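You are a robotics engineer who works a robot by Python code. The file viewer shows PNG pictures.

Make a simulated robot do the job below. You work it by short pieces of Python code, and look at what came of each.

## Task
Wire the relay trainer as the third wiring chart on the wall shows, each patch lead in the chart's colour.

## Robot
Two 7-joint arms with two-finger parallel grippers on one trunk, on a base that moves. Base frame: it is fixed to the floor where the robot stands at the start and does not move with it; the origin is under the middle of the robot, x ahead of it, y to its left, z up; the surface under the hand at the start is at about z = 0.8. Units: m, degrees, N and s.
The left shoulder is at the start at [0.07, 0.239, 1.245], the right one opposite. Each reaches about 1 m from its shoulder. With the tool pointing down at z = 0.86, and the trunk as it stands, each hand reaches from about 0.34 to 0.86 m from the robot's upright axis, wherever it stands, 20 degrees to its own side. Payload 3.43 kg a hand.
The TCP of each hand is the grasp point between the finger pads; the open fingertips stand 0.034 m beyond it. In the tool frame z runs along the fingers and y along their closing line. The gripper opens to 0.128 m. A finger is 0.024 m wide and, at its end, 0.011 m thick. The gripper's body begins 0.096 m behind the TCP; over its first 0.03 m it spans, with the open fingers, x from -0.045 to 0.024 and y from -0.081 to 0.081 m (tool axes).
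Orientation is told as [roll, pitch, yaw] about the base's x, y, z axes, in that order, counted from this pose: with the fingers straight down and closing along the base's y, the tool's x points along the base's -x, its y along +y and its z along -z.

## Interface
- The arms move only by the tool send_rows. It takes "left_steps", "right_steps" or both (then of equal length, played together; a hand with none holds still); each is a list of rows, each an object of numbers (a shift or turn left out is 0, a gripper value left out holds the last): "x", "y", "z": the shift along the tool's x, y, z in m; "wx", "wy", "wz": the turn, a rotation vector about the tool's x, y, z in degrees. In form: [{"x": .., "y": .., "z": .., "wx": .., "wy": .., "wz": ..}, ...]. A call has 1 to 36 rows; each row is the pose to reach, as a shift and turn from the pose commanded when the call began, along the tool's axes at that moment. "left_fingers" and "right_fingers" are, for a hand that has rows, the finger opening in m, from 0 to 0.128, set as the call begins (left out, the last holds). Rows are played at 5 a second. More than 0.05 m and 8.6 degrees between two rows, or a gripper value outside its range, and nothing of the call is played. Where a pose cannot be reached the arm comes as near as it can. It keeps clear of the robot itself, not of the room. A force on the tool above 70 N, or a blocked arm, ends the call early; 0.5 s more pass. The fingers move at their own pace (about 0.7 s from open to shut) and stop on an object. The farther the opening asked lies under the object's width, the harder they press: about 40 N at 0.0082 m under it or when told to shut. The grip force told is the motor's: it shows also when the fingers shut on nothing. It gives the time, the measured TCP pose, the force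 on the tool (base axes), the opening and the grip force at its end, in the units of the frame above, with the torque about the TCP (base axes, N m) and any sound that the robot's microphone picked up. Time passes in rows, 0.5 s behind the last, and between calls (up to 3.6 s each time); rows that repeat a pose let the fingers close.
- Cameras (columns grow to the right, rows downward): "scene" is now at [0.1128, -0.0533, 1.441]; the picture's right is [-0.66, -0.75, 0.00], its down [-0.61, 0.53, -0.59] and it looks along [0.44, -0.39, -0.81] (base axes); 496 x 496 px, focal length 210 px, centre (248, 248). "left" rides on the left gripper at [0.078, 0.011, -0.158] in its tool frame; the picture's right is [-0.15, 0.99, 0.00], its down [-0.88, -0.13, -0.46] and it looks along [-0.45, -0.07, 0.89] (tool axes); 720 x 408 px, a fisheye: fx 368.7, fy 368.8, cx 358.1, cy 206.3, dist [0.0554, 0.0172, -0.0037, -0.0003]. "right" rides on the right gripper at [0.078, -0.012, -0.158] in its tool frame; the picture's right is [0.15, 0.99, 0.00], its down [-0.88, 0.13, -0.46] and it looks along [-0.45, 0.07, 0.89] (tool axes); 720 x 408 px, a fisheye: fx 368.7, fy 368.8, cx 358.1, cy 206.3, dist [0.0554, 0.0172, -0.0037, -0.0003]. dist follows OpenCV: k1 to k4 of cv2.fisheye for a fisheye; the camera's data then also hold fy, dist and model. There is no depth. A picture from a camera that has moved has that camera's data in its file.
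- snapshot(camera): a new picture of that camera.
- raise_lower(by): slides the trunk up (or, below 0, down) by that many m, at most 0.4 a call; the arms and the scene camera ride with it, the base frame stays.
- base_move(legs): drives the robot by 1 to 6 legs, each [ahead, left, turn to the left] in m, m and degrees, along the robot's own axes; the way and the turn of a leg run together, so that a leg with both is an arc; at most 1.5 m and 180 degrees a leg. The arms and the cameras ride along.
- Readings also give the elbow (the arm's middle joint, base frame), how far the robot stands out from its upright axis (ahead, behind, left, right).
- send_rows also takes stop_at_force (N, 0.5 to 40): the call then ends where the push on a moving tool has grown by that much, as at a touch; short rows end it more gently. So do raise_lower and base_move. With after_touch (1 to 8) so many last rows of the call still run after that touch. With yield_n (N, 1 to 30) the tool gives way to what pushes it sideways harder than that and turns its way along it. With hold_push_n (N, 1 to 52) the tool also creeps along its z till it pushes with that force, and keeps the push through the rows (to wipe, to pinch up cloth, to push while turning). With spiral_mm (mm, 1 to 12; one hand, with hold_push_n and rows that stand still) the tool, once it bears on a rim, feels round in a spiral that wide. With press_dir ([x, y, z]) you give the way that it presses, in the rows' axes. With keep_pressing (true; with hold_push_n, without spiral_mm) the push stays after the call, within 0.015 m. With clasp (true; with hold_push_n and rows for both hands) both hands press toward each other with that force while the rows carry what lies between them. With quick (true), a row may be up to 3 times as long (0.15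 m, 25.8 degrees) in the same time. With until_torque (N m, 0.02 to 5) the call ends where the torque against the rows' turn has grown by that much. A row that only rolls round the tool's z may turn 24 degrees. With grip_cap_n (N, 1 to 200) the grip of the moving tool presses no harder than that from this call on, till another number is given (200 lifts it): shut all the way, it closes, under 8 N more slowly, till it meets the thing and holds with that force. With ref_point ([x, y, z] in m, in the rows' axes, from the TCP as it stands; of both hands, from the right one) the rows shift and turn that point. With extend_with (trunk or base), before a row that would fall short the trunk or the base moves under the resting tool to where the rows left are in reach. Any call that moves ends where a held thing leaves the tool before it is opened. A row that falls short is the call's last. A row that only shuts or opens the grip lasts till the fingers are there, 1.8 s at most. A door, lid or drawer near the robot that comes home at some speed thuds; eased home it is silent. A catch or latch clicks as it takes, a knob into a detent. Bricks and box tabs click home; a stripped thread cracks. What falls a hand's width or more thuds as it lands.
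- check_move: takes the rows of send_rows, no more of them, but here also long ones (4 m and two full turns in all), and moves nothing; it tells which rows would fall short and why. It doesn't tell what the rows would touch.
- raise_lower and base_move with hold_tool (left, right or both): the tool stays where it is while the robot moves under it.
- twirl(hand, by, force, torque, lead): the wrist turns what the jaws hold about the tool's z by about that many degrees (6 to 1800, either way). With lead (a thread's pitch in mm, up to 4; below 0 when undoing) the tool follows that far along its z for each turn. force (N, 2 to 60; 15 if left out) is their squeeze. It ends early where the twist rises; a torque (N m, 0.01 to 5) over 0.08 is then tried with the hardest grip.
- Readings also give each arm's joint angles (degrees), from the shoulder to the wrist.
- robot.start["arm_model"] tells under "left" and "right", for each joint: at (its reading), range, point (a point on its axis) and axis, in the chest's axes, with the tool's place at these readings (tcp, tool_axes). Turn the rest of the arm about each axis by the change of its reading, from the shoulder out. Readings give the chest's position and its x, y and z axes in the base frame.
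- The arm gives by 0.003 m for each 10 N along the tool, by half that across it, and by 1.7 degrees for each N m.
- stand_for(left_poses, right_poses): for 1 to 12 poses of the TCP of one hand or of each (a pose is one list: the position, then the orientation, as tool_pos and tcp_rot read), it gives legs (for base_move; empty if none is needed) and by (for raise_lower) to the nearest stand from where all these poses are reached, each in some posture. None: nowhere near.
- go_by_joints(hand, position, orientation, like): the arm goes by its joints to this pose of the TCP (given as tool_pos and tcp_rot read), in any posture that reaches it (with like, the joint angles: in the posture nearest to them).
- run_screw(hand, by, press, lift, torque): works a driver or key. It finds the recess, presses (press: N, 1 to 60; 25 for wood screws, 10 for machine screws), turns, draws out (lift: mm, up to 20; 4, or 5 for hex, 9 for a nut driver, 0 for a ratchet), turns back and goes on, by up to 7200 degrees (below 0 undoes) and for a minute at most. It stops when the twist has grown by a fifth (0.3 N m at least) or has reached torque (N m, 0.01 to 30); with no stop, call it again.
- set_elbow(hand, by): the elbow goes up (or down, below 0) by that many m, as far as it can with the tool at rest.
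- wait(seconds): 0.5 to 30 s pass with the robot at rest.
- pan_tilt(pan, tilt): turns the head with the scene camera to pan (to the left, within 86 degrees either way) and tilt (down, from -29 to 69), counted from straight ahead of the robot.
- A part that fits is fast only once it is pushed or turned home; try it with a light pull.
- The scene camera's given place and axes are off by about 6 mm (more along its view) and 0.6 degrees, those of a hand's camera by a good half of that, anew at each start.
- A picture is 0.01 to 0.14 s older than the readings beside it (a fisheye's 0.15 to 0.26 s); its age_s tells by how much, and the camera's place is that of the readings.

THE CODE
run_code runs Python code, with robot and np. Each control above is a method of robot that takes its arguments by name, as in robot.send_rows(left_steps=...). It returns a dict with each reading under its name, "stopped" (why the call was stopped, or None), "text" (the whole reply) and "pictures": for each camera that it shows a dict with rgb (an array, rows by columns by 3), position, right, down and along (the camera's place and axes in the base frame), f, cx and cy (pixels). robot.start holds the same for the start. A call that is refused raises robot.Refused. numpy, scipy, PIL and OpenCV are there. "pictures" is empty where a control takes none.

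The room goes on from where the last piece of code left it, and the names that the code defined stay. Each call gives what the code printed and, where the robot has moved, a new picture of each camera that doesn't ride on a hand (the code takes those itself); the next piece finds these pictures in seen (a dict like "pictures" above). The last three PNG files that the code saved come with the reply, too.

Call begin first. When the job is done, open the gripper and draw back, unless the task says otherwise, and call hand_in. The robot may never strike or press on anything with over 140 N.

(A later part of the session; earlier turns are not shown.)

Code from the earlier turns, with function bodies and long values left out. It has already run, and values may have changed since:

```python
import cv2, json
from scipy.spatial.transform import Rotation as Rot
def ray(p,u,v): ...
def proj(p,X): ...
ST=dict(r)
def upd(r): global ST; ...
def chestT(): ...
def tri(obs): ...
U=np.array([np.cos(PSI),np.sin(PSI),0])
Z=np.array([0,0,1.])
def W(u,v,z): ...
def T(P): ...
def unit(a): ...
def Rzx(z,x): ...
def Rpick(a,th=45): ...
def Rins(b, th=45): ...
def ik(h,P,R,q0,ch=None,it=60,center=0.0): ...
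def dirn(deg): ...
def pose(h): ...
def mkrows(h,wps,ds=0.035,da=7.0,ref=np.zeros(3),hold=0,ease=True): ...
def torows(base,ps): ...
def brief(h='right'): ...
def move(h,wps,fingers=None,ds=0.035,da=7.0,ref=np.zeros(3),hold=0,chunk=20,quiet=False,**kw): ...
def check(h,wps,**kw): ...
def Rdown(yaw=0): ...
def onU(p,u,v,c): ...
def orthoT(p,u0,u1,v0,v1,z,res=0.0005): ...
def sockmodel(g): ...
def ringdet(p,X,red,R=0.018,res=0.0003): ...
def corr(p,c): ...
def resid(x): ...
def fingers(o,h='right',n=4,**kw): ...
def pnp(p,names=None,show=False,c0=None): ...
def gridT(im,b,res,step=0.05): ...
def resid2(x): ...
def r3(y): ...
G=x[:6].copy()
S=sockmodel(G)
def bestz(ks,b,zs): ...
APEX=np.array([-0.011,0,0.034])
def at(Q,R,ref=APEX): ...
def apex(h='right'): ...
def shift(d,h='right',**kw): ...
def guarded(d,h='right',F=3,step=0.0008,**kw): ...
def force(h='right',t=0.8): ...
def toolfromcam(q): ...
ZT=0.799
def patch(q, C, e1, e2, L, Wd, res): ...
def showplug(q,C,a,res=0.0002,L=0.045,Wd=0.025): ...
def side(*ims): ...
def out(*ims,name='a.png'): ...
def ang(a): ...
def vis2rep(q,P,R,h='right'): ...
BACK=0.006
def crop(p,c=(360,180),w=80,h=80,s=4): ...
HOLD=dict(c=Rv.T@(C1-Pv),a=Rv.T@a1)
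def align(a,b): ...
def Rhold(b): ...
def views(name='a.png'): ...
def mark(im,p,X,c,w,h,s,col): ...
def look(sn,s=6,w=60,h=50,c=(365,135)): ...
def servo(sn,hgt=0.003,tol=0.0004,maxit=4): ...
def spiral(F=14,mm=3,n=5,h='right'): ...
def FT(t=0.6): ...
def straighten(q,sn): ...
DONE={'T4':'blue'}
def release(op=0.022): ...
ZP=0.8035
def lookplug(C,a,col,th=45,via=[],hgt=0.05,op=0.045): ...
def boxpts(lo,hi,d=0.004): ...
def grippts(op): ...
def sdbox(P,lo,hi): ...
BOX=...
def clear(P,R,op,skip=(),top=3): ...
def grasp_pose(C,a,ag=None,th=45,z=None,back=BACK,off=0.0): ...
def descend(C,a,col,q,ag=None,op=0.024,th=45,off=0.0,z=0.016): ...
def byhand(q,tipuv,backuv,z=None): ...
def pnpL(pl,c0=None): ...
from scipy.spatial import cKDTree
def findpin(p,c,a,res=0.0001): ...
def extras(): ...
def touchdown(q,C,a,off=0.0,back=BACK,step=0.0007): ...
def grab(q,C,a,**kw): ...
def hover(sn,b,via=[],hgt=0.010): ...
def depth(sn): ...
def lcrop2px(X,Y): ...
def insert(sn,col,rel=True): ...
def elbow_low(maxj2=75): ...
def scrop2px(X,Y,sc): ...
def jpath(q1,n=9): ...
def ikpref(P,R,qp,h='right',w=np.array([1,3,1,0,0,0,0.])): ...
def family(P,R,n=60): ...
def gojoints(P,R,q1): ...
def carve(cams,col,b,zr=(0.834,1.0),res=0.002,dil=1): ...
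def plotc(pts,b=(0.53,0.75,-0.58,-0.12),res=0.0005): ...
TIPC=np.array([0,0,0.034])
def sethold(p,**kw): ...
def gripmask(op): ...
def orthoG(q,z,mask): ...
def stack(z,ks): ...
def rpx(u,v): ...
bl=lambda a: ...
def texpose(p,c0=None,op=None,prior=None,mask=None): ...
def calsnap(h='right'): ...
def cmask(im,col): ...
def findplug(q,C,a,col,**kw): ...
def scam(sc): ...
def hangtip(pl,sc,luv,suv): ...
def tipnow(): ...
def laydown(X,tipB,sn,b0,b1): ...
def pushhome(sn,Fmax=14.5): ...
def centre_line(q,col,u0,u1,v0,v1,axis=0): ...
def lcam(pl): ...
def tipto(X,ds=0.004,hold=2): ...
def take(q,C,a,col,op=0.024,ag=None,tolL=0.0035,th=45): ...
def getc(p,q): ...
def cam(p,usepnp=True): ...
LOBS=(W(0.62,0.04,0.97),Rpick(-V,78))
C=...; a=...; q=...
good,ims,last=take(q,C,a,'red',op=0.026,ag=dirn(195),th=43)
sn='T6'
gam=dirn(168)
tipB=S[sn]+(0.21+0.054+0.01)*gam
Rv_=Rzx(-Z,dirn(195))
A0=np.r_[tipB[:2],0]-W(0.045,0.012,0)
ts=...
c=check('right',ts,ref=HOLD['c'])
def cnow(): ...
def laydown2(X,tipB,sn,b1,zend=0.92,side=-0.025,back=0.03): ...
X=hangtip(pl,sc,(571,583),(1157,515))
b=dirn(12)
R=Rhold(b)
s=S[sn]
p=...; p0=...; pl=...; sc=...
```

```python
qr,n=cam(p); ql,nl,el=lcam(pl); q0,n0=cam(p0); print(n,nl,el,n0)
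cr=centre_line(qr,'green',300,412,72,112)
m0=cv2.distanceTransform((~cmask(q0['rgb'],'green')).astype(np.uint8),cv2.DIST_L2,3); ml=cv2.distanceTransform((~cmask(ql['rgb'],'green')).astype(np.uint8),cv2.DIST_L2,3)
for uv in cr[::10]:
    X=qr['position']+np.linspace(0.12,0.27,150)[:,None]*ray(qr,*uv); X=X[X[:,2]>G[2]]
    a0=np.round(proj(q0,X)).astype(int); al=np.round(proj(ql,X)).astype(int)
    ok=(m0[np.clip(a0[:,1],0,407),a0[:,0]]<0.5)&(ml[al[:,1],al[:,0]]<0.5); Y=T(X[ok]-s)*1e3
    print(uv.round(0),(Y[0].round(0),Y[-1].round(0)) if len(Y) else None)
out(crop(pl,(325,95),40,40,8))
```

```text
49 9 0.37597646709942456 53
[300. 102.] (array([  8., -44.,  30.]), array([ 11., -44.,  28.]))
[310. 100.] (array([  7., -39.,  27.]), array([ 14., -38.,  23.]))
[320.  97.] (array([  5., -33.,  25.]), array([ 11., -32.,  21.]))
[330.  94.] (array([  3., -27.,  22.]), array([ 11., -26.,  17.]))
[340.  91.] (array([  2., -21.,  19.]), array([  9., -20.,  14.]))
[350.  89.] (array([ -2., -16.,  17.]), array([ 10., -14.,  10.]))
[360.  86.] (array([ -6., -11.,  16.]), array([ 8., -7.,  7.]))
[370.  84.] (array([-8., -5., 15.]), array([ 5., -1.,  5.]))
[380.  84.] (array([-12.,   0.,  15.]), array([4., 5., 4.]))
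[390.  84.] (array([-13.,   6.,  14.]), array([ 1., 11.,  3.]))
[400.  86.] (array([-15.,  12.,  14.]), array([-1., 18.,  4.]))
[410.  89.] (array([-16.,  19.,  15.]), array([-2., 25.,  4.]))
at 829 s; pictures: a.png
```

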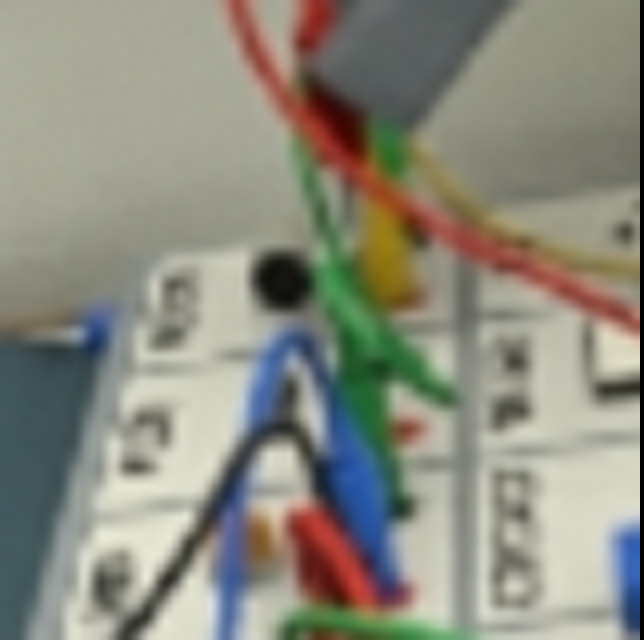

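```python
tipto(s+W(0.006,0.004,0.03),ds=0.008); tipto(s+W(0.005,0.003,0.004),ds=0.006)
tipto(s+W(-0.004,-0.003,0.004),ds=0.003)
q,tip,ax,im1=servo(sn,0.003,tol=0.0006)
cr=centre_line(q,'green',335,400,120,152)
for uv in cr[::6]:
    X=q['position']+np.linspace(0.15,0.24,400)[:,None]*ray(q,*uv); X=X[X[:,2]>G[2]]
    c0=centre_line(qr,'green',300,412,72,112); tr=cKDTree(np.vstack([np.linspace(c0[i],c0[i+1],8) for i in range(len(c0)-1)]))
    dd,_=tr.query(proj(qr,X)); Y=T(X[dd.argmin()]-s)*1e3; print(uv.round(0),Y.round(1),'r',np.hypot(Y[0],Y[1]).round(1),dd.min().round(2))
pl=calsnap('left'); out(im1,crop(pl,(325,95),40,40,7))
```

```text
n 40 tip-socket mm [-4.3 -3.6  2.1] axis [-0.003 -0.002 -1.   ]
n 41 tip-socket mm [-0.5  1.1  3.4] axis [-0.004 -0.001 -1.   ]
n 39 tip-socket mm [-0.3  0.4  2.7] axis [-0.005 -0.001 -1.   ]
[335. 143.] [  0.5 -17.5  17. ] r 17.5 0.06
[341. 142.] [ -0.7 -14.3  15.7] r 14.3 0.06
[347. 140.] [ -1.4 -11.   14.2] r 11.1 0.02
[353. 139.] [-4.8 -8.3 14.2] r 9.6 0.06
[359. 138.] [-4.8 -4.8 12.4] r 6.8 0.06
[365. 138.] [-7.4 -1.9 12.9] r 7.6 0.04
[371. 138.] [-8.2  1.5 12.2] r 8.3 0.04
[377. 138.] [-9.9  4.5 12.2] r 10.9 0.02
[383. 138.] [-12.4   7.4  12.9] r 14.4 0.02
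[389. 139.] [-12.8  10.9  12.8] r 16.9 0.06
[395. 140.] [-14.6  14.   13.6] r 20.3 0.04
at 835 s; pictures: scene, a.png
```

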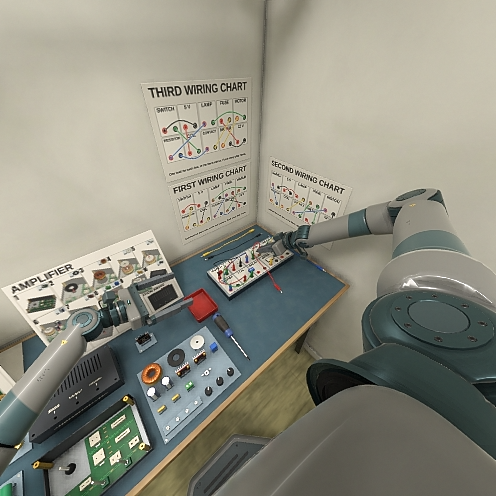

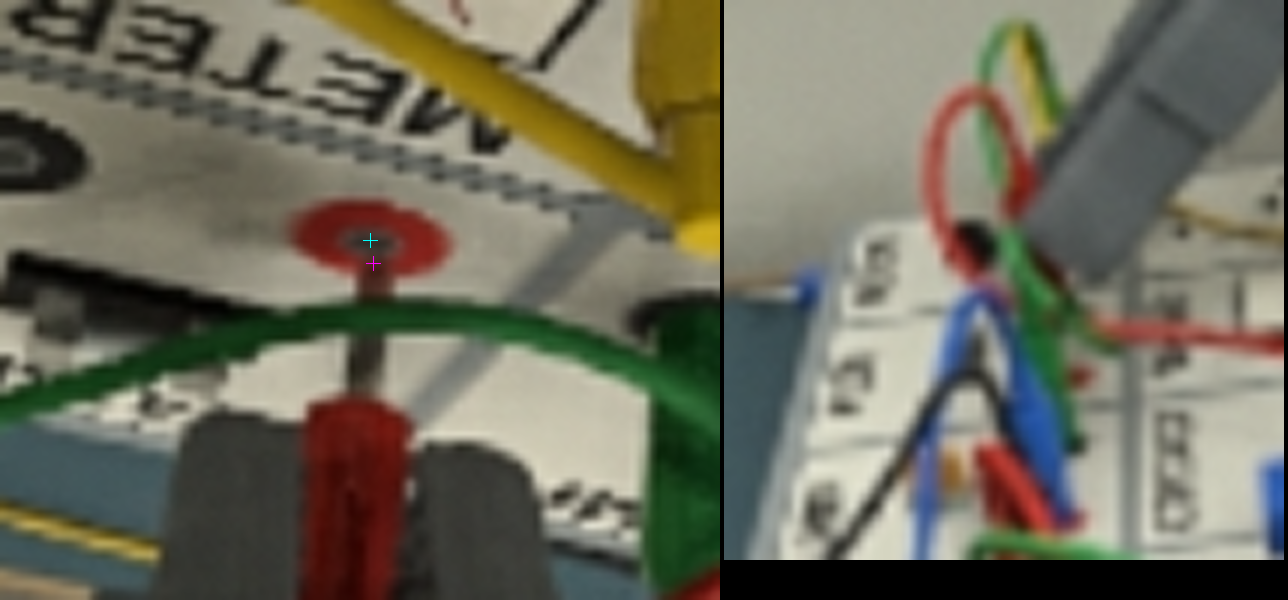

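```python
d=W(-0.019,-0.010,0.0)
P,Rr=pose('right'); print(clear(P+d,Rr,0.0097,skip=('trainer',)))
shift(d,ds=0.003,hold=8,quiet=True); pa=calsnap()
shift(-d,ds=0.003,hold=4,quiet=True)
shift(0.03*Z,ds=0.008,hold=4,quiet=True); qh,_=cam(calsnap())
q,tip,ax,im1=servo(sn,0.003,tol=0.0006)
def stereo(qa,qb,col,ra,rb,s,step=6):
    c0=centre_line(qb,col,*rb); tr=cKDTree(np.vstack([np.linspace(c0[i],c0[i+1],8) for i in range(len(c0)-1)]))
    for uv in centre_line(qa,col,*ra)[::step]:
        X=qa['position']+np.linspace(0.15,0.24,400)[:,None]*ray(qa,*uv); X=X[X[:,2]>G[2]]
        dd,_=tr.query(proj(qb,X)); Y=T(X[dd.argmin()]-s)*1e3; print(uv.round(0),Y.round(1),'r',np.hypot(Y[0],Y[1]).round(1),dd.min().round(2))
stereo(q,qh,'green',(335,400,120,152),(300,412,82,128),s)
out(crop(pa,(365,135),60,50,5),crop(qh,(365,110),60,50,5),cv2.resize(im1,None,fx=0.83,fy=0.83))
```

```text
[(18.3, 'finger', 'meter'), (19.7, 'finger', 'B6'), (29.3, 'finger', 'T5')]
n 52 tip-socket mm [-0.8 -0.4 32.3] axis [-0.005 -0.001 -1.   ]
n 39 tip-socket mm [0.7 0.2 2.9] axis [-0.004  0.001 -1.   ]
n 41 tip-socket mm [-0.3 -0.1  3.2] axis [-0.005 -0.    -1.   ]
[335. 141.] [  0.3 -18.3  15.8] r 18.3 0.02
[341. 139.] [  0.4 -14.8  13.8] r 14.8 0.07
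[347. 138.] [ -2.9 -12.   13.9] r 12.4 0.03
[353. 137.] [-5.2 -9.1 13.3] r 10.5 0.03
[359. 136.] [-5.7 -5.7 12. ] r 8.1 0.07
[365. 135.] [-7.2 -2.6 11.6] r 7.7 0.05
[371. 135.] [-8.2  0.7 11. ] r 8.3 0.01
[377. 135.] [-10.7   3.6  11.5] r 11.3 0.01
[383. 136.] [-14.2   6.1  13. ] r 15.5 0.04
[389. 137.] [-14.1   9.8  12.5] r 17.2 0.03
[395. 138.] [-14.8  13.3  12.6] r 19.9 0.06
at 845 s; pictures: scene, a.png
```

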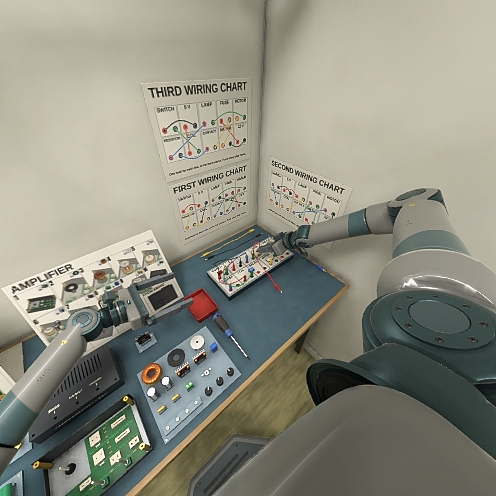

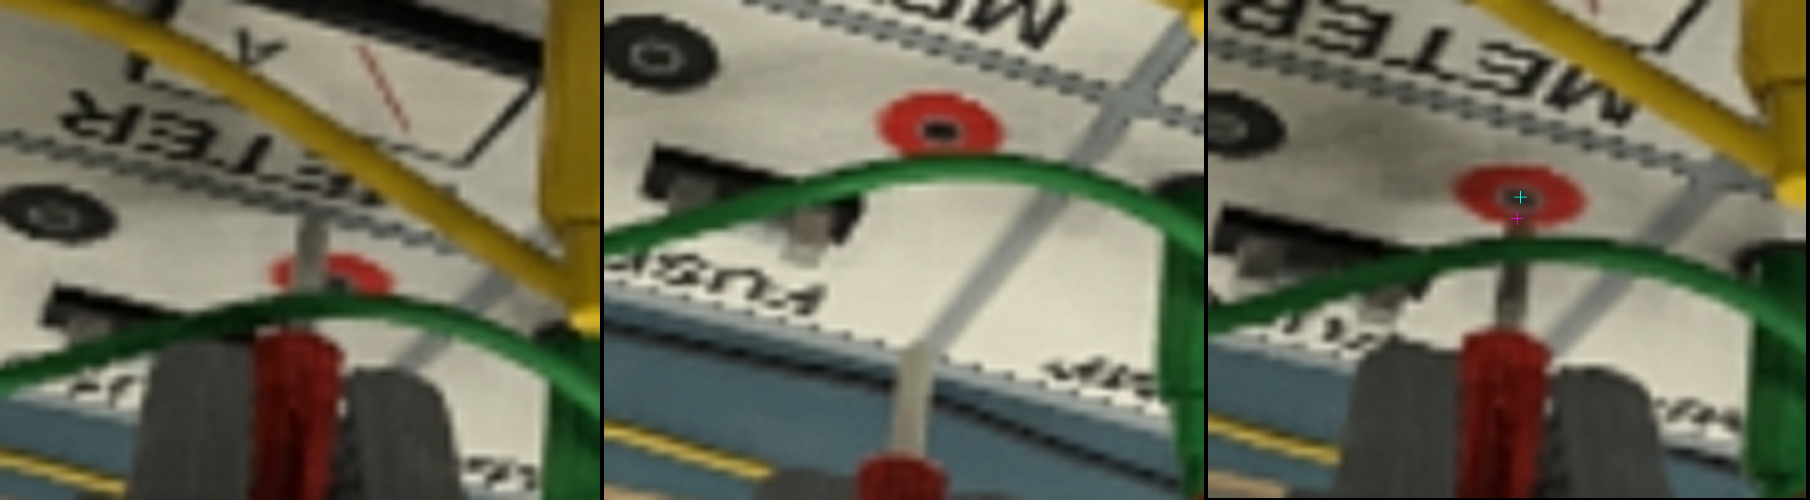

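```python
r=guarded(-0.015*Z,F=7,step=0.0007)
d,n,q=depth(sn); print(d.round(1),n); out(crop(q,(365,145),50,40,7))
```

```text
guarded: [] moved [ 0.0013 -0.0005 -0.0149] F [-0.5, 0.0, 2.5]
[-0.1 -0.5 -8.9] 36
at 850 s; pictures: scene, a.png
```

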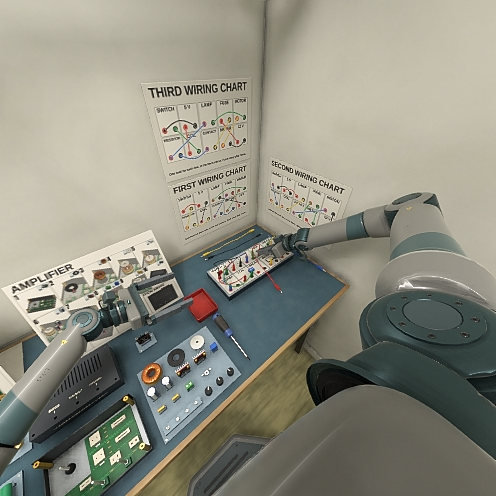

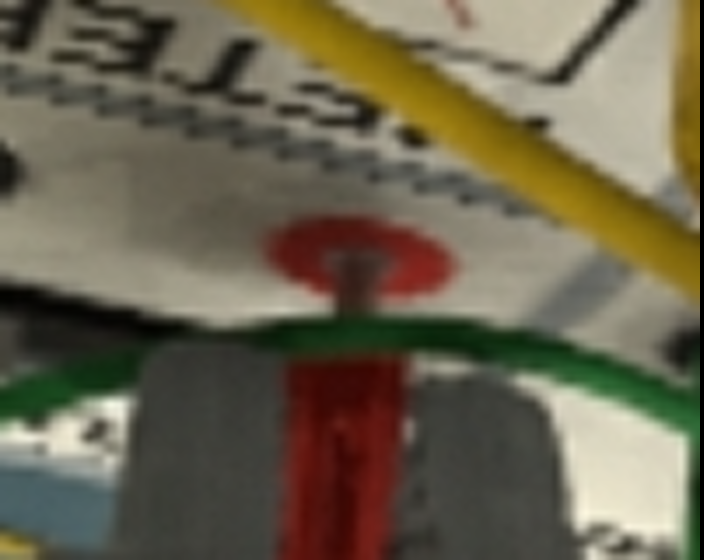

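```python
dz,snapped,q=pushhome(sn); im=crop(q,(365,150),50,40,6)
if snapped and dz<-16:
    DONE[sn]='red'; release(); p,pl,sc=views(); out(im,crop(p,(365,130),50,40,6),name='b.png')
else: out(im)
```

```text
push: -11.4/7N -12.4/10N -10.8/11N -16.4/10N* -16.9/12N -16.9/14N -16.9/17N snap True lat [ 0.2 -0.5] [-3.8 -0.3 17.4] n 36
  unloaded [-0.7 -0.8  6.1] [  0.2  -0.5 -16.9]
at 863 s; pictures: scene, a.png, b.png
```

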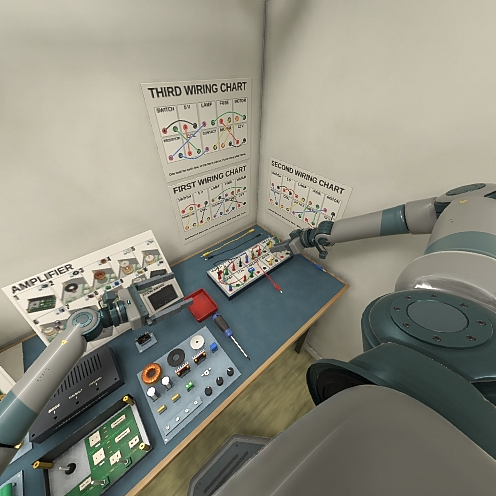

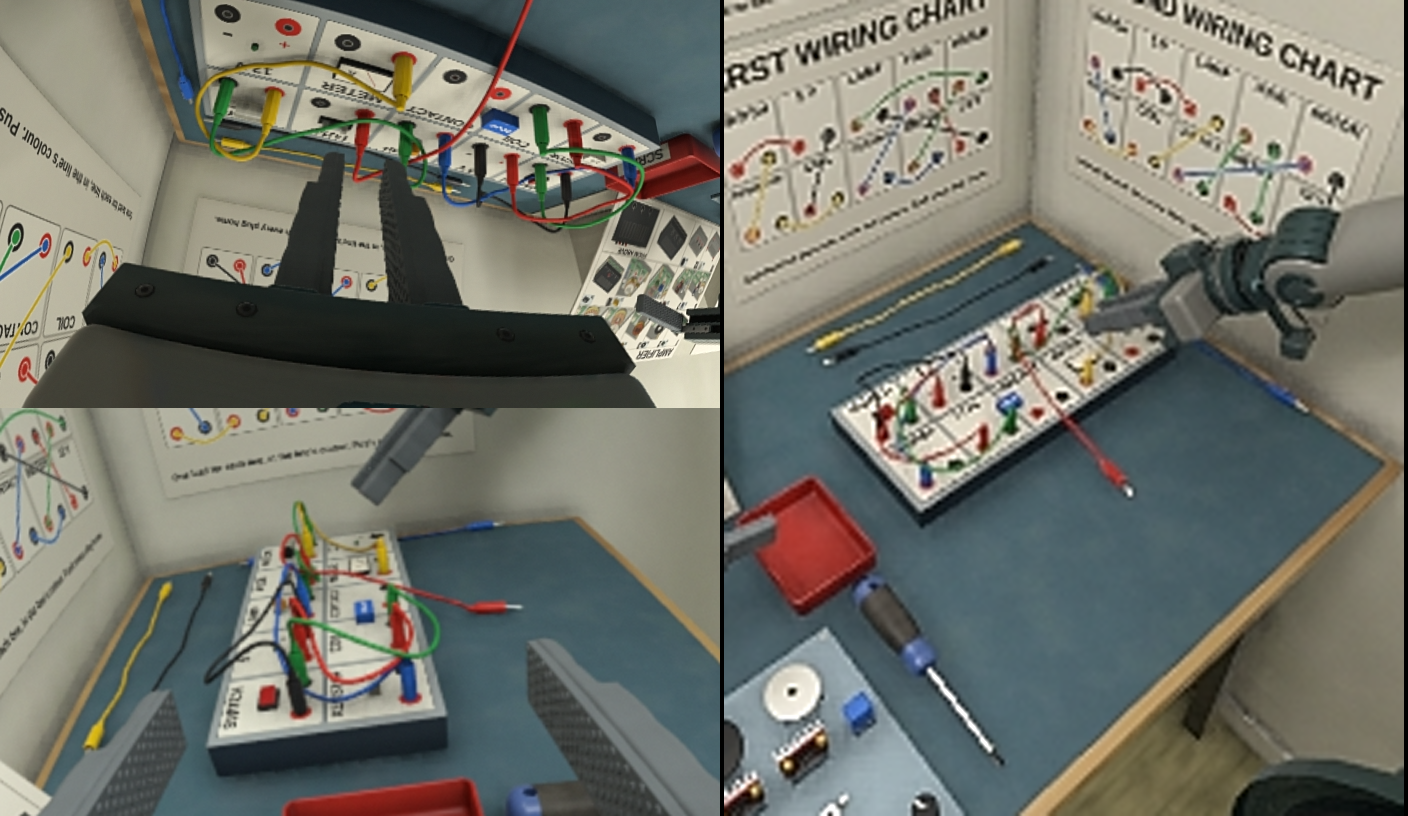

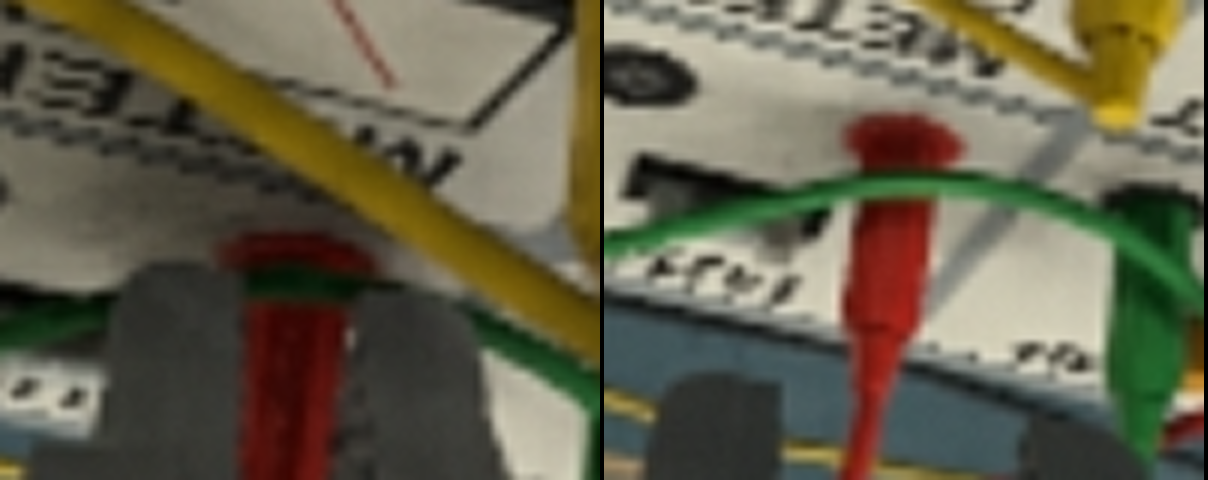

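```python
move('right',(W(0.66,-0.34,1.04),Rins(U,70)),quiet=True)
upd(robot.raise_lower(by=-0.13,hold_tool='both')); print(extras())
upd(robot.base_move(legs=[[0.07,0,0]],hold_tool='both')); print(extras(),T(ST['chest position'])); brief()
C=W(0.864,-0.515,ZP); a=dirn(-89); ag=dirn(-58)
print(clear(*grasp_pose(C,a,ag),0.034))
ts=[at(W(0.76,-0.42,0.98),Rpick(dirn(-110),15)),at(W(0.83,-0.47,0.93),Rpick(dirn(-65),40)),at(C+0.055*Z-0.02*ag,Rpick(ag))]
for t in mkrows('right',ts)[::2]: print(clear(*t,0.05,top=1),end='')
c=check('right',ts); print(c)
if c=='every row is in reach':
    move('right',ts,fingers=0.055,hold=3,ds=0.025,da=5)
    p=calsnap(); q,n=cam(p); C,a,info=findplug(q,C,a,'yellow'); print(n,T(C),ang(a),info); out(q['rgb'],showplug(q,C,a))
```

```text
[]
[] [0.0903 0.1828 1.206 ]
right tcp [ 0.6607 -0.3407  1.0391] z [ 0.34  0.   -0.94] x [-0.94  0.   -0.34] F [-0.7, 0.2, 0.3] op 0.0217 0.0 q [ 97  79 -89 107  84 -79  29] elb [ 0.27 -0.47  1.22] stop None
[(21.0, 'body', 'backwall'), (21.7, 'finger', 'backwall'), (34.8, 'body', 'trainer')]
[(130.1, 'finger', 'T4')][(125.2, 'finger', 'T4')][(121.2, 'finger', 'T5')][(117.9, 'body', 'backwall')][(89.8, 'body', 'backwall')][(66.0, 'body', 'backwall')][(53.6, 'body', 'backwall')][(51.8, 'body', 'backwall')][(45.8, 'body', 'backwall')][(39.9, 'body', 'backwall')][(36.1, 'body', 'backwall')][(25.5, 'finger', 'backwall')]every row is in reach
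right tcp [ 0.8459 -0.4846  0.8907] z [ 0.37 -0.6  -0.7 ] x [ 0.37 -0.6   0.71] F [0.6, -0.6, -0.8] op 0.0545 0.1 q [  86   53 -109   66   47  -61  -87] elb [ 0.44 -0.38  1.18] stop None
0 [ 0.8639 -0.5155  0.8035] -89.12920621638374 (np.float64(0.03033798661219764), np.float64(0.011322097711284137))
at 878 s; pictures: scene, a.png
```

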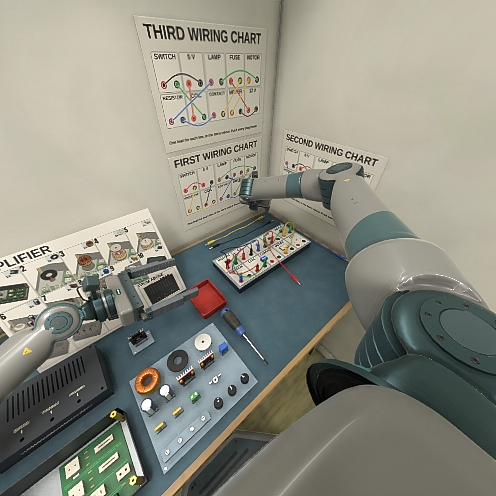

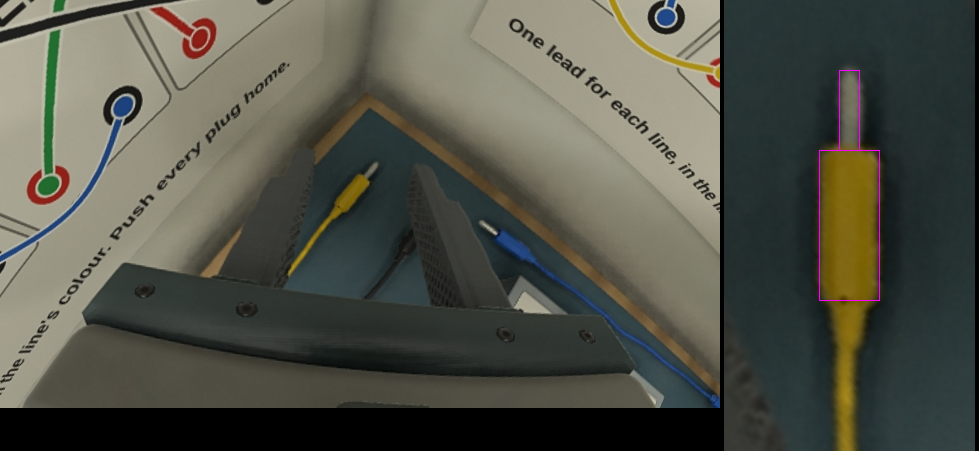

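```python
ag=dirn(-60); print(clear(*grasp_pose(C,a,ag),0.034))
q,C,a,info=descend(C,a,'yellow',q,ag=ag,op=0.034,z=0.013)
ims=[crop(q,(360,175),50,60,4)]
q1,n=touchdown(q,C,a,back=0.004); ims.append(crop(q1,(360,175),50,60,4))
fingers(0.018,n=3); fingers(0.0,n=6); p=calsnap(); ims.append(sethold(p)); brief()
out(*ims)
```

```text
[(17.6, 'body', 'backwall'), (21.8, 'finger', 'backwall'), (34.8, 'body', 'trainer')]
relook 0 [ 0.8638 -0.5142  0.8035] -89.0 [0.0297 0.0111] apex-want mm [ 0.9 -0.7  7.9]
  guarded: ["stopped in row 21 (right hand): the force on the tool changed by as much as was asked; the commanded pose now lies on the row's line, as far along as the tool got"] moved [-0.0003  0.0016 -0.0121] F [-1.1, 0.1, 2.6]
  touch: n 0 apex vis [ 0.8631 -0.5099  0.8009] rep [ 0.8639 -0.5077  0.7996]
  hold: pin 19.6..35.0 y 0.1 c [-0.0025  0.      0.0395] a [ 0.7059 -0.      0.7083] op 0.0095
right tcp [ 0.8555 -0.4943  0.8328] z [ 0.36 -0.61 -0.71] x [ 0.36 -0.61  0.71] F [1.8, -1.3, 3.0] op 0.0095 39.8 q [  79   48 -108   55   47  -56  -86] elb [ 0.46 -0.35  1.14] stop None
at 888 s; pictures: scene, a.png
```

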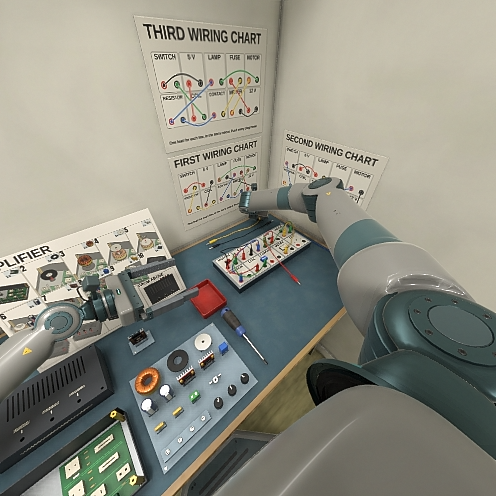

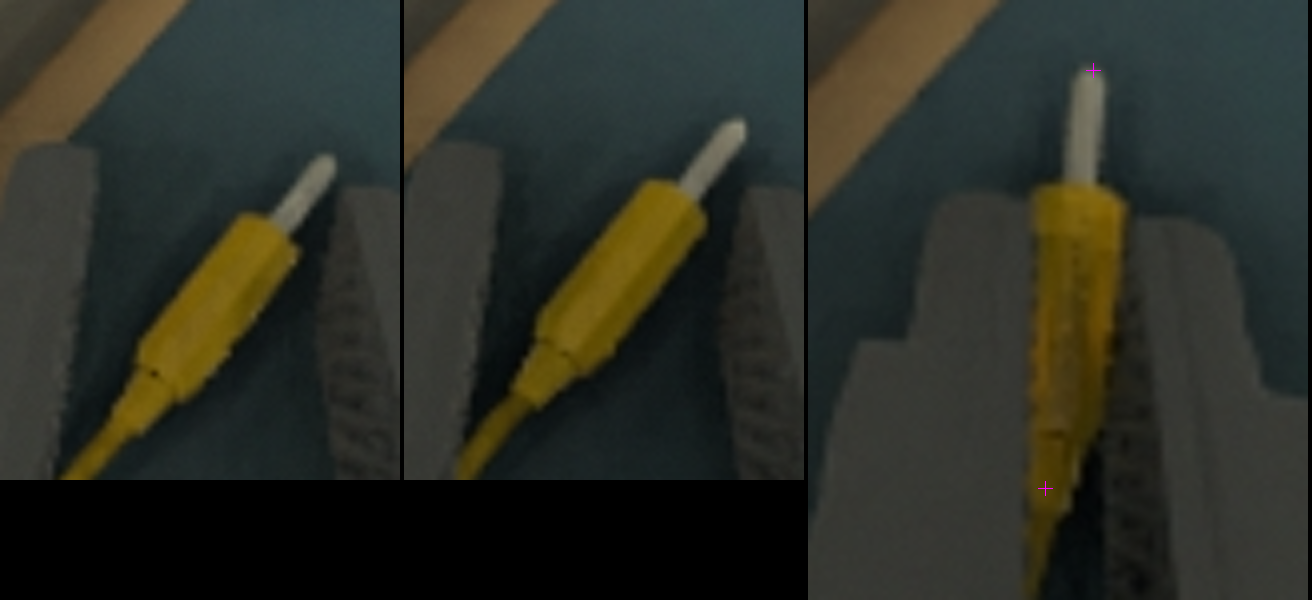

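```python
fingers(0.02,n=5); pa=calsnap()
P,R=pose('right'); ah=unit(np.r_[R[:2,2],0])
shift(0.002*Z+0.002*ah,hold=2,quiet=True); guarded(-0.005*Z,F=2.5,step=0.0006); force(t=0.5)
pb=calsnap(); fingers(0.0,n=6); p=calsnap(); im=sethold(p); brief()
out(crop(pa,(360,175),50,60,5),crop(pb,(360,175),50,60,5),im)
```

```text
guarded: ["stopped in row 8 (right hand): the force on the tool changed by as much as was asked; the commanded pose now lies on the row's line, as far along as the tool got"] moved [-0.0018  0.0014 -0.0012] F [0.4, -0.4, 0.3]
  hold: pin 19.4..34.8 y -0.1 c [-0.0026  0.      0.0393] a [ 0.7046 -0.      0.7096] op 0.0096
right tcp [ 0.8548 -0.4958  0.8333] z [ 0.36 -0.61 -0.7 ] x [ 0.36 -0.61  0.71] F [1.4, 0.3, 0.1] op 0.0096 40.0 q [  79   48 -108   54   48  -55  -87] elb [ 0.46 -0.35  1.14] stop None
at 895 s; pictures: scene, a.png
```

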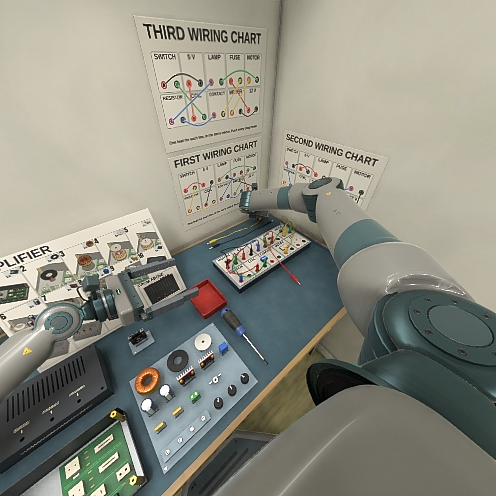

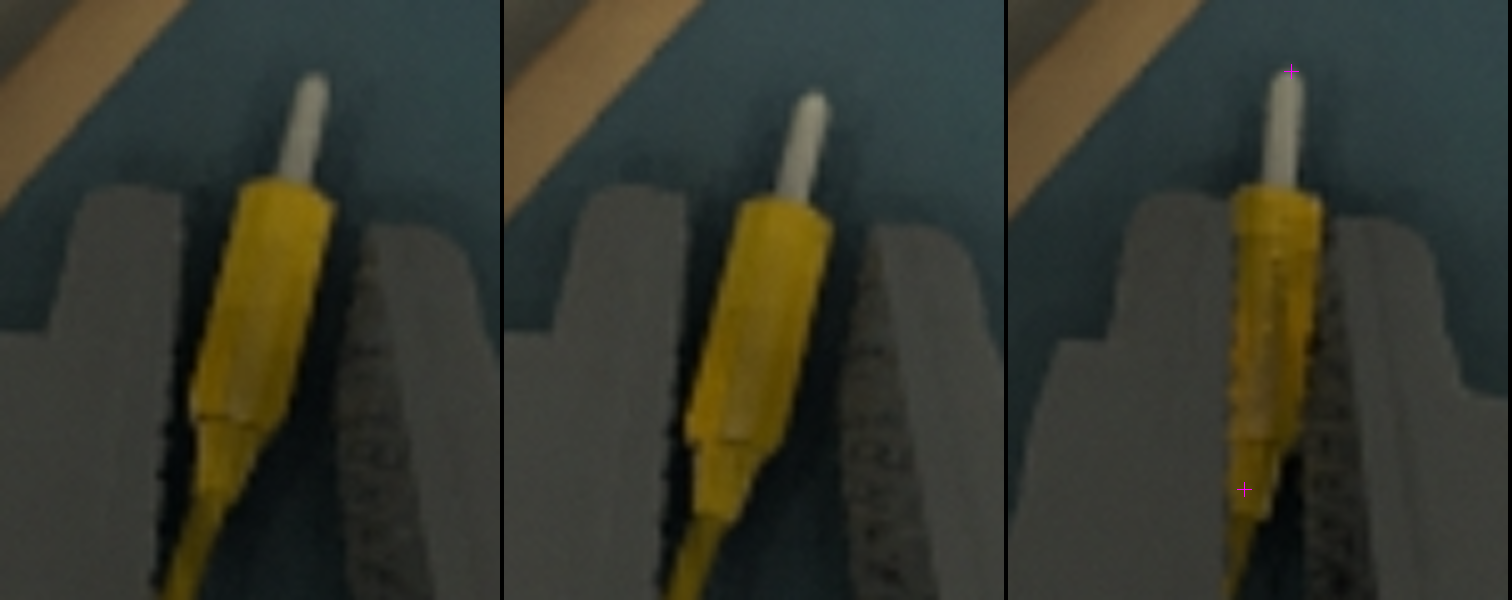

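```python
fingers(0.021,n=5); shift(0.003*Z,hold=2,quiet=True)
p=calsnap(); q,n=cam(p); P,R=pose('right'); ah=unit(np.r_[R[:2,2],0]); C0=apex()+0.008*ah; C0[2]=ZP
C,a,info=findplug(q,C0,ah,'yellow'); print(T(C),ang(a),info,ang(ah))
print(clear(*grasp_pose(C,a),0.021))
if clear(*grasp_pose(C,a),0.021)[0][0]>4:
    move('right',vis2rep(q,*grasp_pose(C,a,z=0.8035,back=0.005)),ds=0.003,da=2,hold=3,ref=APEX,stop_at_force=5)
    p=calsnap(); q,n=cam(p); C,a,info=findplug(q,C,a,'yellow'); print(T(C),ang(a),info)
    q1,n=touchdown(q,C,a,back=0.0055); fingers(0.0,n=6); p=calsnap(); im=sethold(p); brief()
    out(crop(q1,(360,175),50,60,5),im)
```

```text
[ 0.8688 -0.5202  0.8035] -67.230886206963 (np.float64(0.030758533187825805), np.float64(0.011054761022318603)) -59.80000000000001
[(2.9, 'body', 'backwall'), (25.4, 'finger', 'backwall'), (36.8, 'body', 'trainer')]
at 898 s; pictures: scene
```

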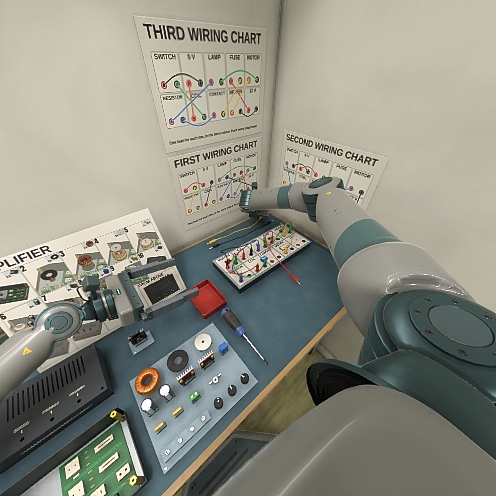

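```python
q1,n=touchdown(q,C,a,back=0.004); fingers(0.0,n=6); p=calsnap(); im=sethold(p); brief()
shift(0.02*Z,ds=0.008,quiet=True)
ts=[at(W(0.845,-0.48,0.89),Rpick(dirn(-62)),HOLD['c']),at(W(0.82,-0.42,0.97),Rpick(dirn(-110),15),HOLD['c']),at(W(0.78,-0.37,1.05),Rzx(-Z,dirn(195)),HOLD['c']),at(W(0.75,-0.33,1.2),Rins(dirn(10),70),HOLD['c'])]
for t in mkrows('right',ts,ref=HOLD['c'])[::3]: print(clear(*t,0.01,top=1),end='')
c=check('right',ts,ref=HOLD['c']); print(c)
if c=='every row is in reach': move('right',ts,ds=0.014,da=5,ref=HOLD['c'],hold=3)
p,pl,sc=views(); out(im,name='b.png')
```

```text
guarded: ["stopped in row 8 (right hand): the force on the tool changed by as much as was asked; the commanded pose now lies on the row's line, as far along as the tool got"] moved [ 0.0005 -0.0027 -0.0018] F [-0.6, -0.2, 0.6]
  touch: n 0 apex vis [ 0.8676 -0.5172  0.8002] rep [ 0.8678 -0.5178  0.8006]
  hold: pin 12.9..27.1 y 0.3 c [-0.008   0.      0.0339] a [ 0.7071 -0.      0.7071] op 0.0098
right tcp [ 0.8592 -0.5012  0.8347] z [ 0.36 -0.61 -0.71] x [ 0.36 -0.61  0.71] F [0.5, -0.3, 3.3] op 0.0098 39.4 q [  79   47 -107   52   48  -54  -89] elb [ 0.46 -0.35  1.14] stop None
[(21.3, 'body', 'backwall')][(27.7, 'body', 'backwall')][(15.6, 'body', 'backwall')][(2.5, 'body', 'backwall')][(-0.8, 'body', 'backwall')][(19.5, 'body', 'backwall')][(52.9, 'body', 'backwall')][(97.5, 'body', 'backwall')][(146.9, 'body', 'backwall')]every row is in reach
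right tcp [ 0.7296 -0.3337  1.2288] z [ 0.34  0.06 -0.94] x [-0.92 -0.17 -0.35] F [-0.5, 0.3, -0.2] op 0.0098 40.2 q [ 104   64  -72   84   89 -101   10] elb [ 0.36 -0.42  1.28] stop None
at 915 s; pictures: scene, a.png, b.png
```

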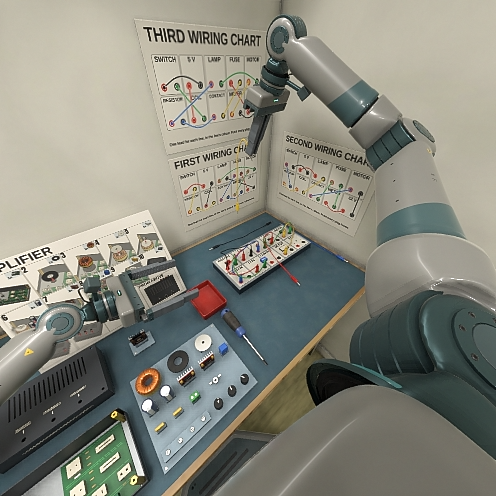

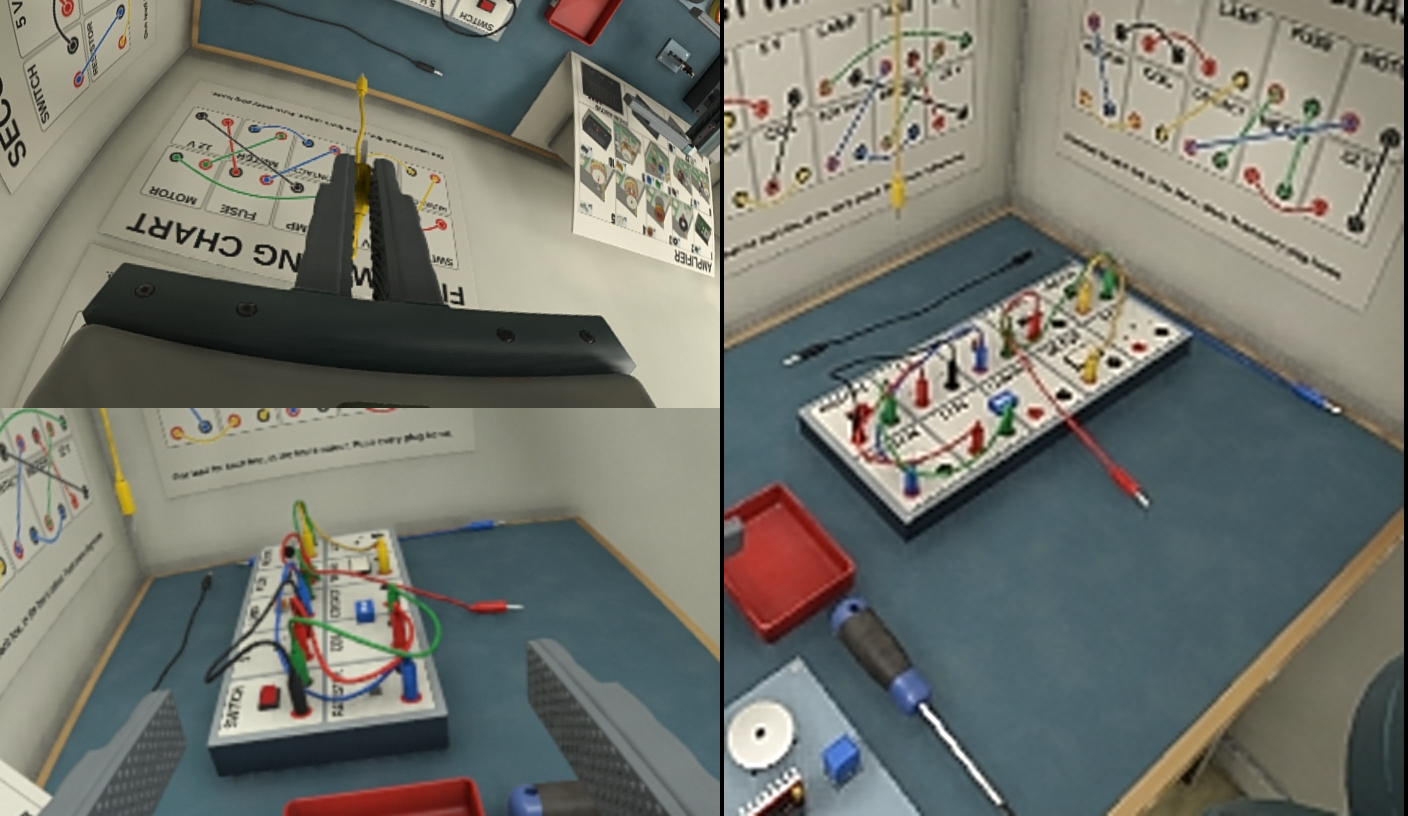

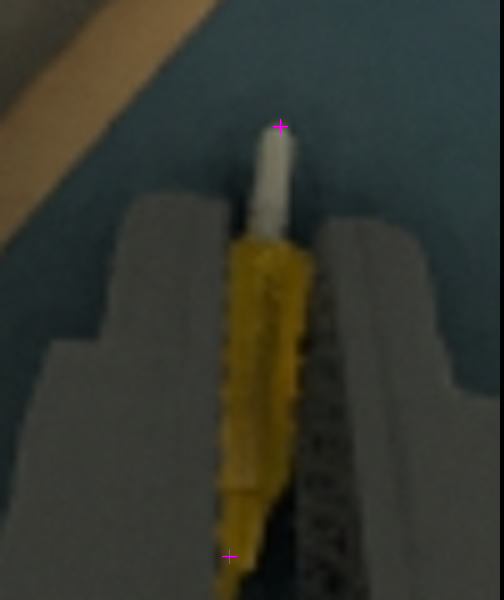

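```python
import inspect
print(APEX,TIPC,BACK,HOLD,BOX,DONE)
p,pl,sc=views()
```

```text
[-0.011  0.     0.034] [0.    0.    0.034] 0.006 {'c': array([-0.008 ,  0.    ,  0.0339]), 'a': array([ 0.7071, -0.    ,  0.7071]), 'tip': array([0.0139, 0.0001, 0.0558])} {'trainer': ([0.565, -0.531, 0.7], [0.735, -0.142, 0.8321]), 'resistor': ([0.608, -0.2, 0.8], [0.622, -0.168, 0.842]), 'relay': ([0.604, -0.312, 0.8], [0.626, -0.284, 0.852]), 'meter': ([0.602, -0.434, 0.8], [0.626, -0.392, 0.843]), 'switch': ([0.685, -0.2, 0.8], [0.708, -0.168, 0.846]), 'lamp': ([0.684, -0.345, 0.8], [0.702, -0.328, 0.852]), 'fuse': ([0.686, -0.43, 0.8], [0.702, -0.396, 0.845]), 'motor': ([0.682, -0.51, 0.8], [0.704, -0.468, 0.853]), 'tray': ([0.55, -0.082, 0.7], [0.68, 0.02, 0.828]), 'driver': ([0.33, -0.068, 0.7], [0.54, -0.025, 0.83]), 'sidewall': ([-1, -1, 0], [2, -0.607, 3]), 'backwall': ([0.918, -1, 0], [2, 1, 3]), 'poster': ([0.74, -0.02, 0.7], [0.92, 0.5, 1.1]), 'parts': ([0.32, 0.005, 0.7], [0.54, 0.3, 0.84])} {'T4': 'blue', 'T8': 'yellow', 'B6': 'yellow', 'T5': 'green', 'T9': 'green', 'B0': 'blue', 'T3': 'black', 'T0': 'black', 'T1': 'green', 'T2': 'red', 'B2': 'red', 'B3': 'green', 'T6': 'red'}
at 915 s; pictures: a.png
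```

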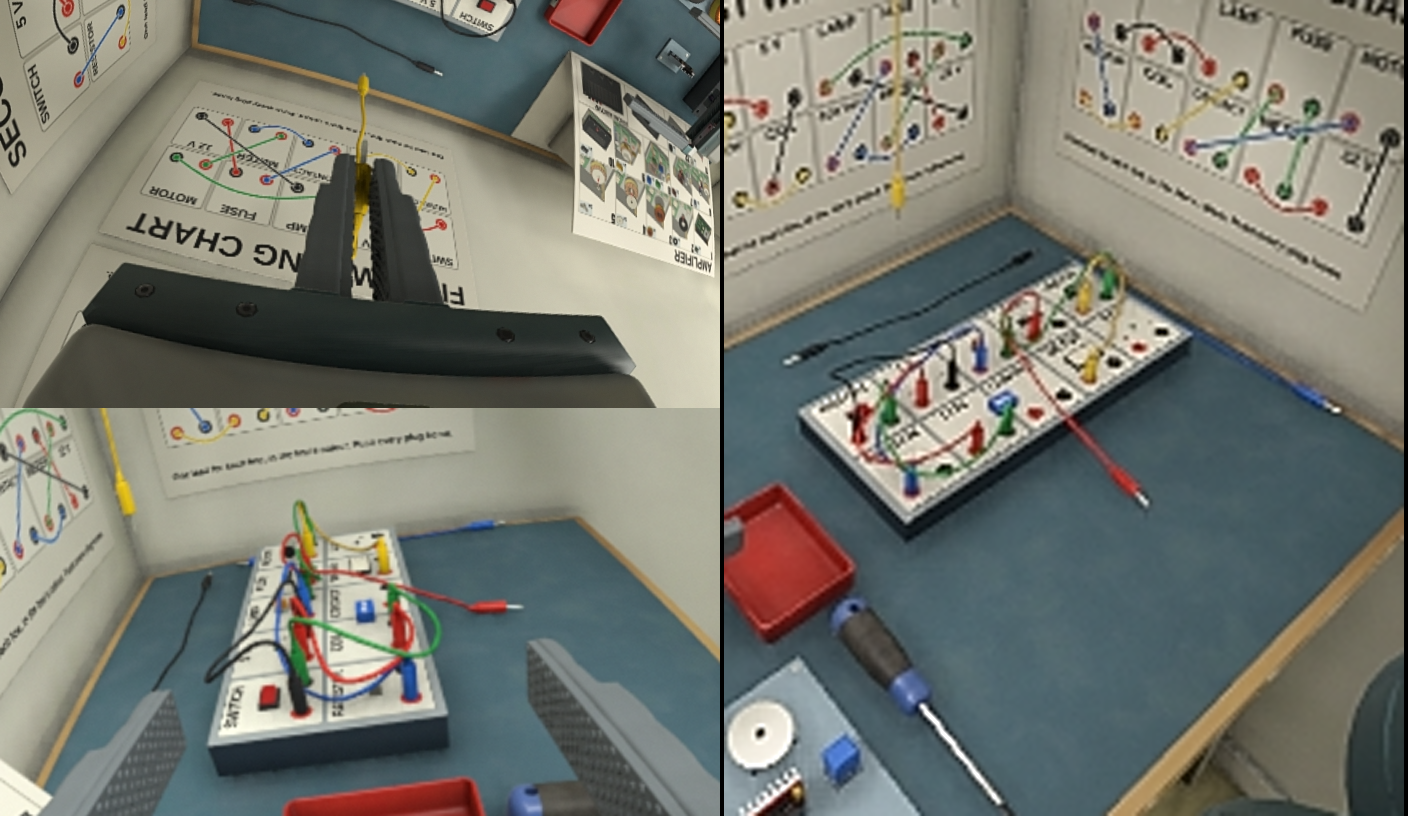

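```python
r=upd(robot.base_move(legs=[[-0.07,0,0]],hold_tool='left')); print(extras()); brief(); brief('left')
r=upd(robot.raise_lower(by=0.13,hold_tool='both')); print(extras()); brief(); brief('left'); print(ST['stands out'], T(np.array(ST['chest'][0])) if 'chest' in ST else [k for k in ST])
t=(W(0.42,-0.43,1.16),Rins(dirn(15),65))
print(check('right',[(W(0.50,-0.40,1.22),Rins(dirn(12),68)),t]))
```

```text
[]
right tcp [ 0.6586 -0.333   1.2295] z [ 0.34  0.06 -0.94] x [-0.92 -0.17 -0.35] F [0.3, -0.2, 0.1] op 0.0098 39.8 q [ 104   64  -72   84   89 -101   10] elb [ 0.29 -0.42  1.28] stop None
left tcp [0.6194 0.039  0.9704] z [-0.   -0.98 -0.21] x [ 0.   -0.21  0.98] F [0.7, 0.1, 0.8] op 0.1279 0.0 q [ 53  20 -64  91 -70  38 -56] elb [0.42 0.55 0.98] stop None
[]
right tcp [ 0.6591 -0.3334  1.2278] z [ 0.34  0.06 -0.94] x [-0.92 -0.17 -0.35] F [0.4, 0.2, 0.2] op 0.0098 40.1 q [ 92  69 -75  93  87 -86  13] elb [ 0.26 -0.44  1.36] stop None
left tcp [0.6191 0.0379 0.9706] z [-0.01 -0.98 -0.21] x [ 0.   -0.21  0.98] F [0.4, 0.5, -0.7] op 0.1279 0.0 q [ 42  16 -60  78 -65  42 -76] elb [0.38 0.51 1.04] stop None
[0.686, 0.299, 0.412, 0.704] ['stopped', 'text', 'time_s', 'left_tool_pos', 'left_tcp_rot', 'left_contact_force', 'left_wrist_torque', 'left_opening', 'left_finger_force', 'left_joint angles', 'left_elbow', 'right_tool_pos', 'right_tcp_rot', 'right_contact_force', 'right_wrist_torque', 'right_opening', 'right_finger_force', 'right_joint angles', 'right_elbow', 'trunk travel left (down, up)', 'robot x, y, heading', 'stands out', 'chest position', 'chest axes', 'head pan, tilt']
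every row is in reach
at 920 s; pictures: scene
```

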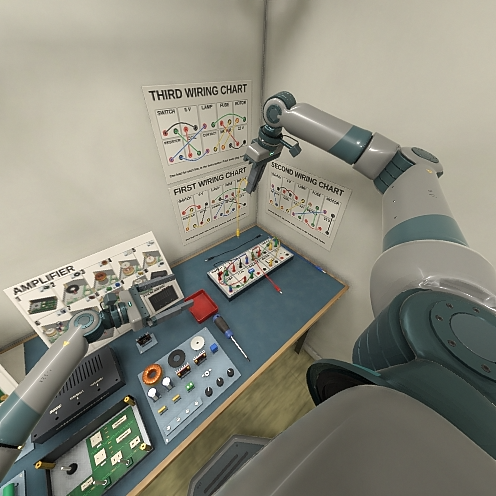

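```python
move('right',(W(0.52,-0.38,1.22),Rins(dirn(12),68)),ds=0.02); print(ST['stands out'])
move('right',(W(0.43,-0.42,1.15),Rins(dirn(12),65)),ds=0.015,hold=6); print(ST['stands out'])
force(t=2)
p,pl,sc=views()
```

```text
right tcp [ 0.5202 -0.3795  1.2205] z [ 0.37  0.07 -0.93] x [-0.91 -0.19 -0.37] F [0.7, -0.1, -0.2] op 0.0098 40.0 q [ 88  90 -72 111  92 -83   9] elb [ 0.11 -0.48  1.35] stop None
[0.686, 0.299, 0.412, 0.738]
right tcp [ 0.4293 -0.4196  1.1508] z [ 0.41  0.09 -0.91] x [-0.89 -0.19 -0.42] F [0.9, -0.3, -0.2] op 0.0098 40.2 q [ 84 107 -81 118  93 -66  -1] elb [-0.01 -0.47  1.35] stop None
[0.686, 0.299, 0.412, 0.725]
at 928 s; pictures: scene, a.png
```

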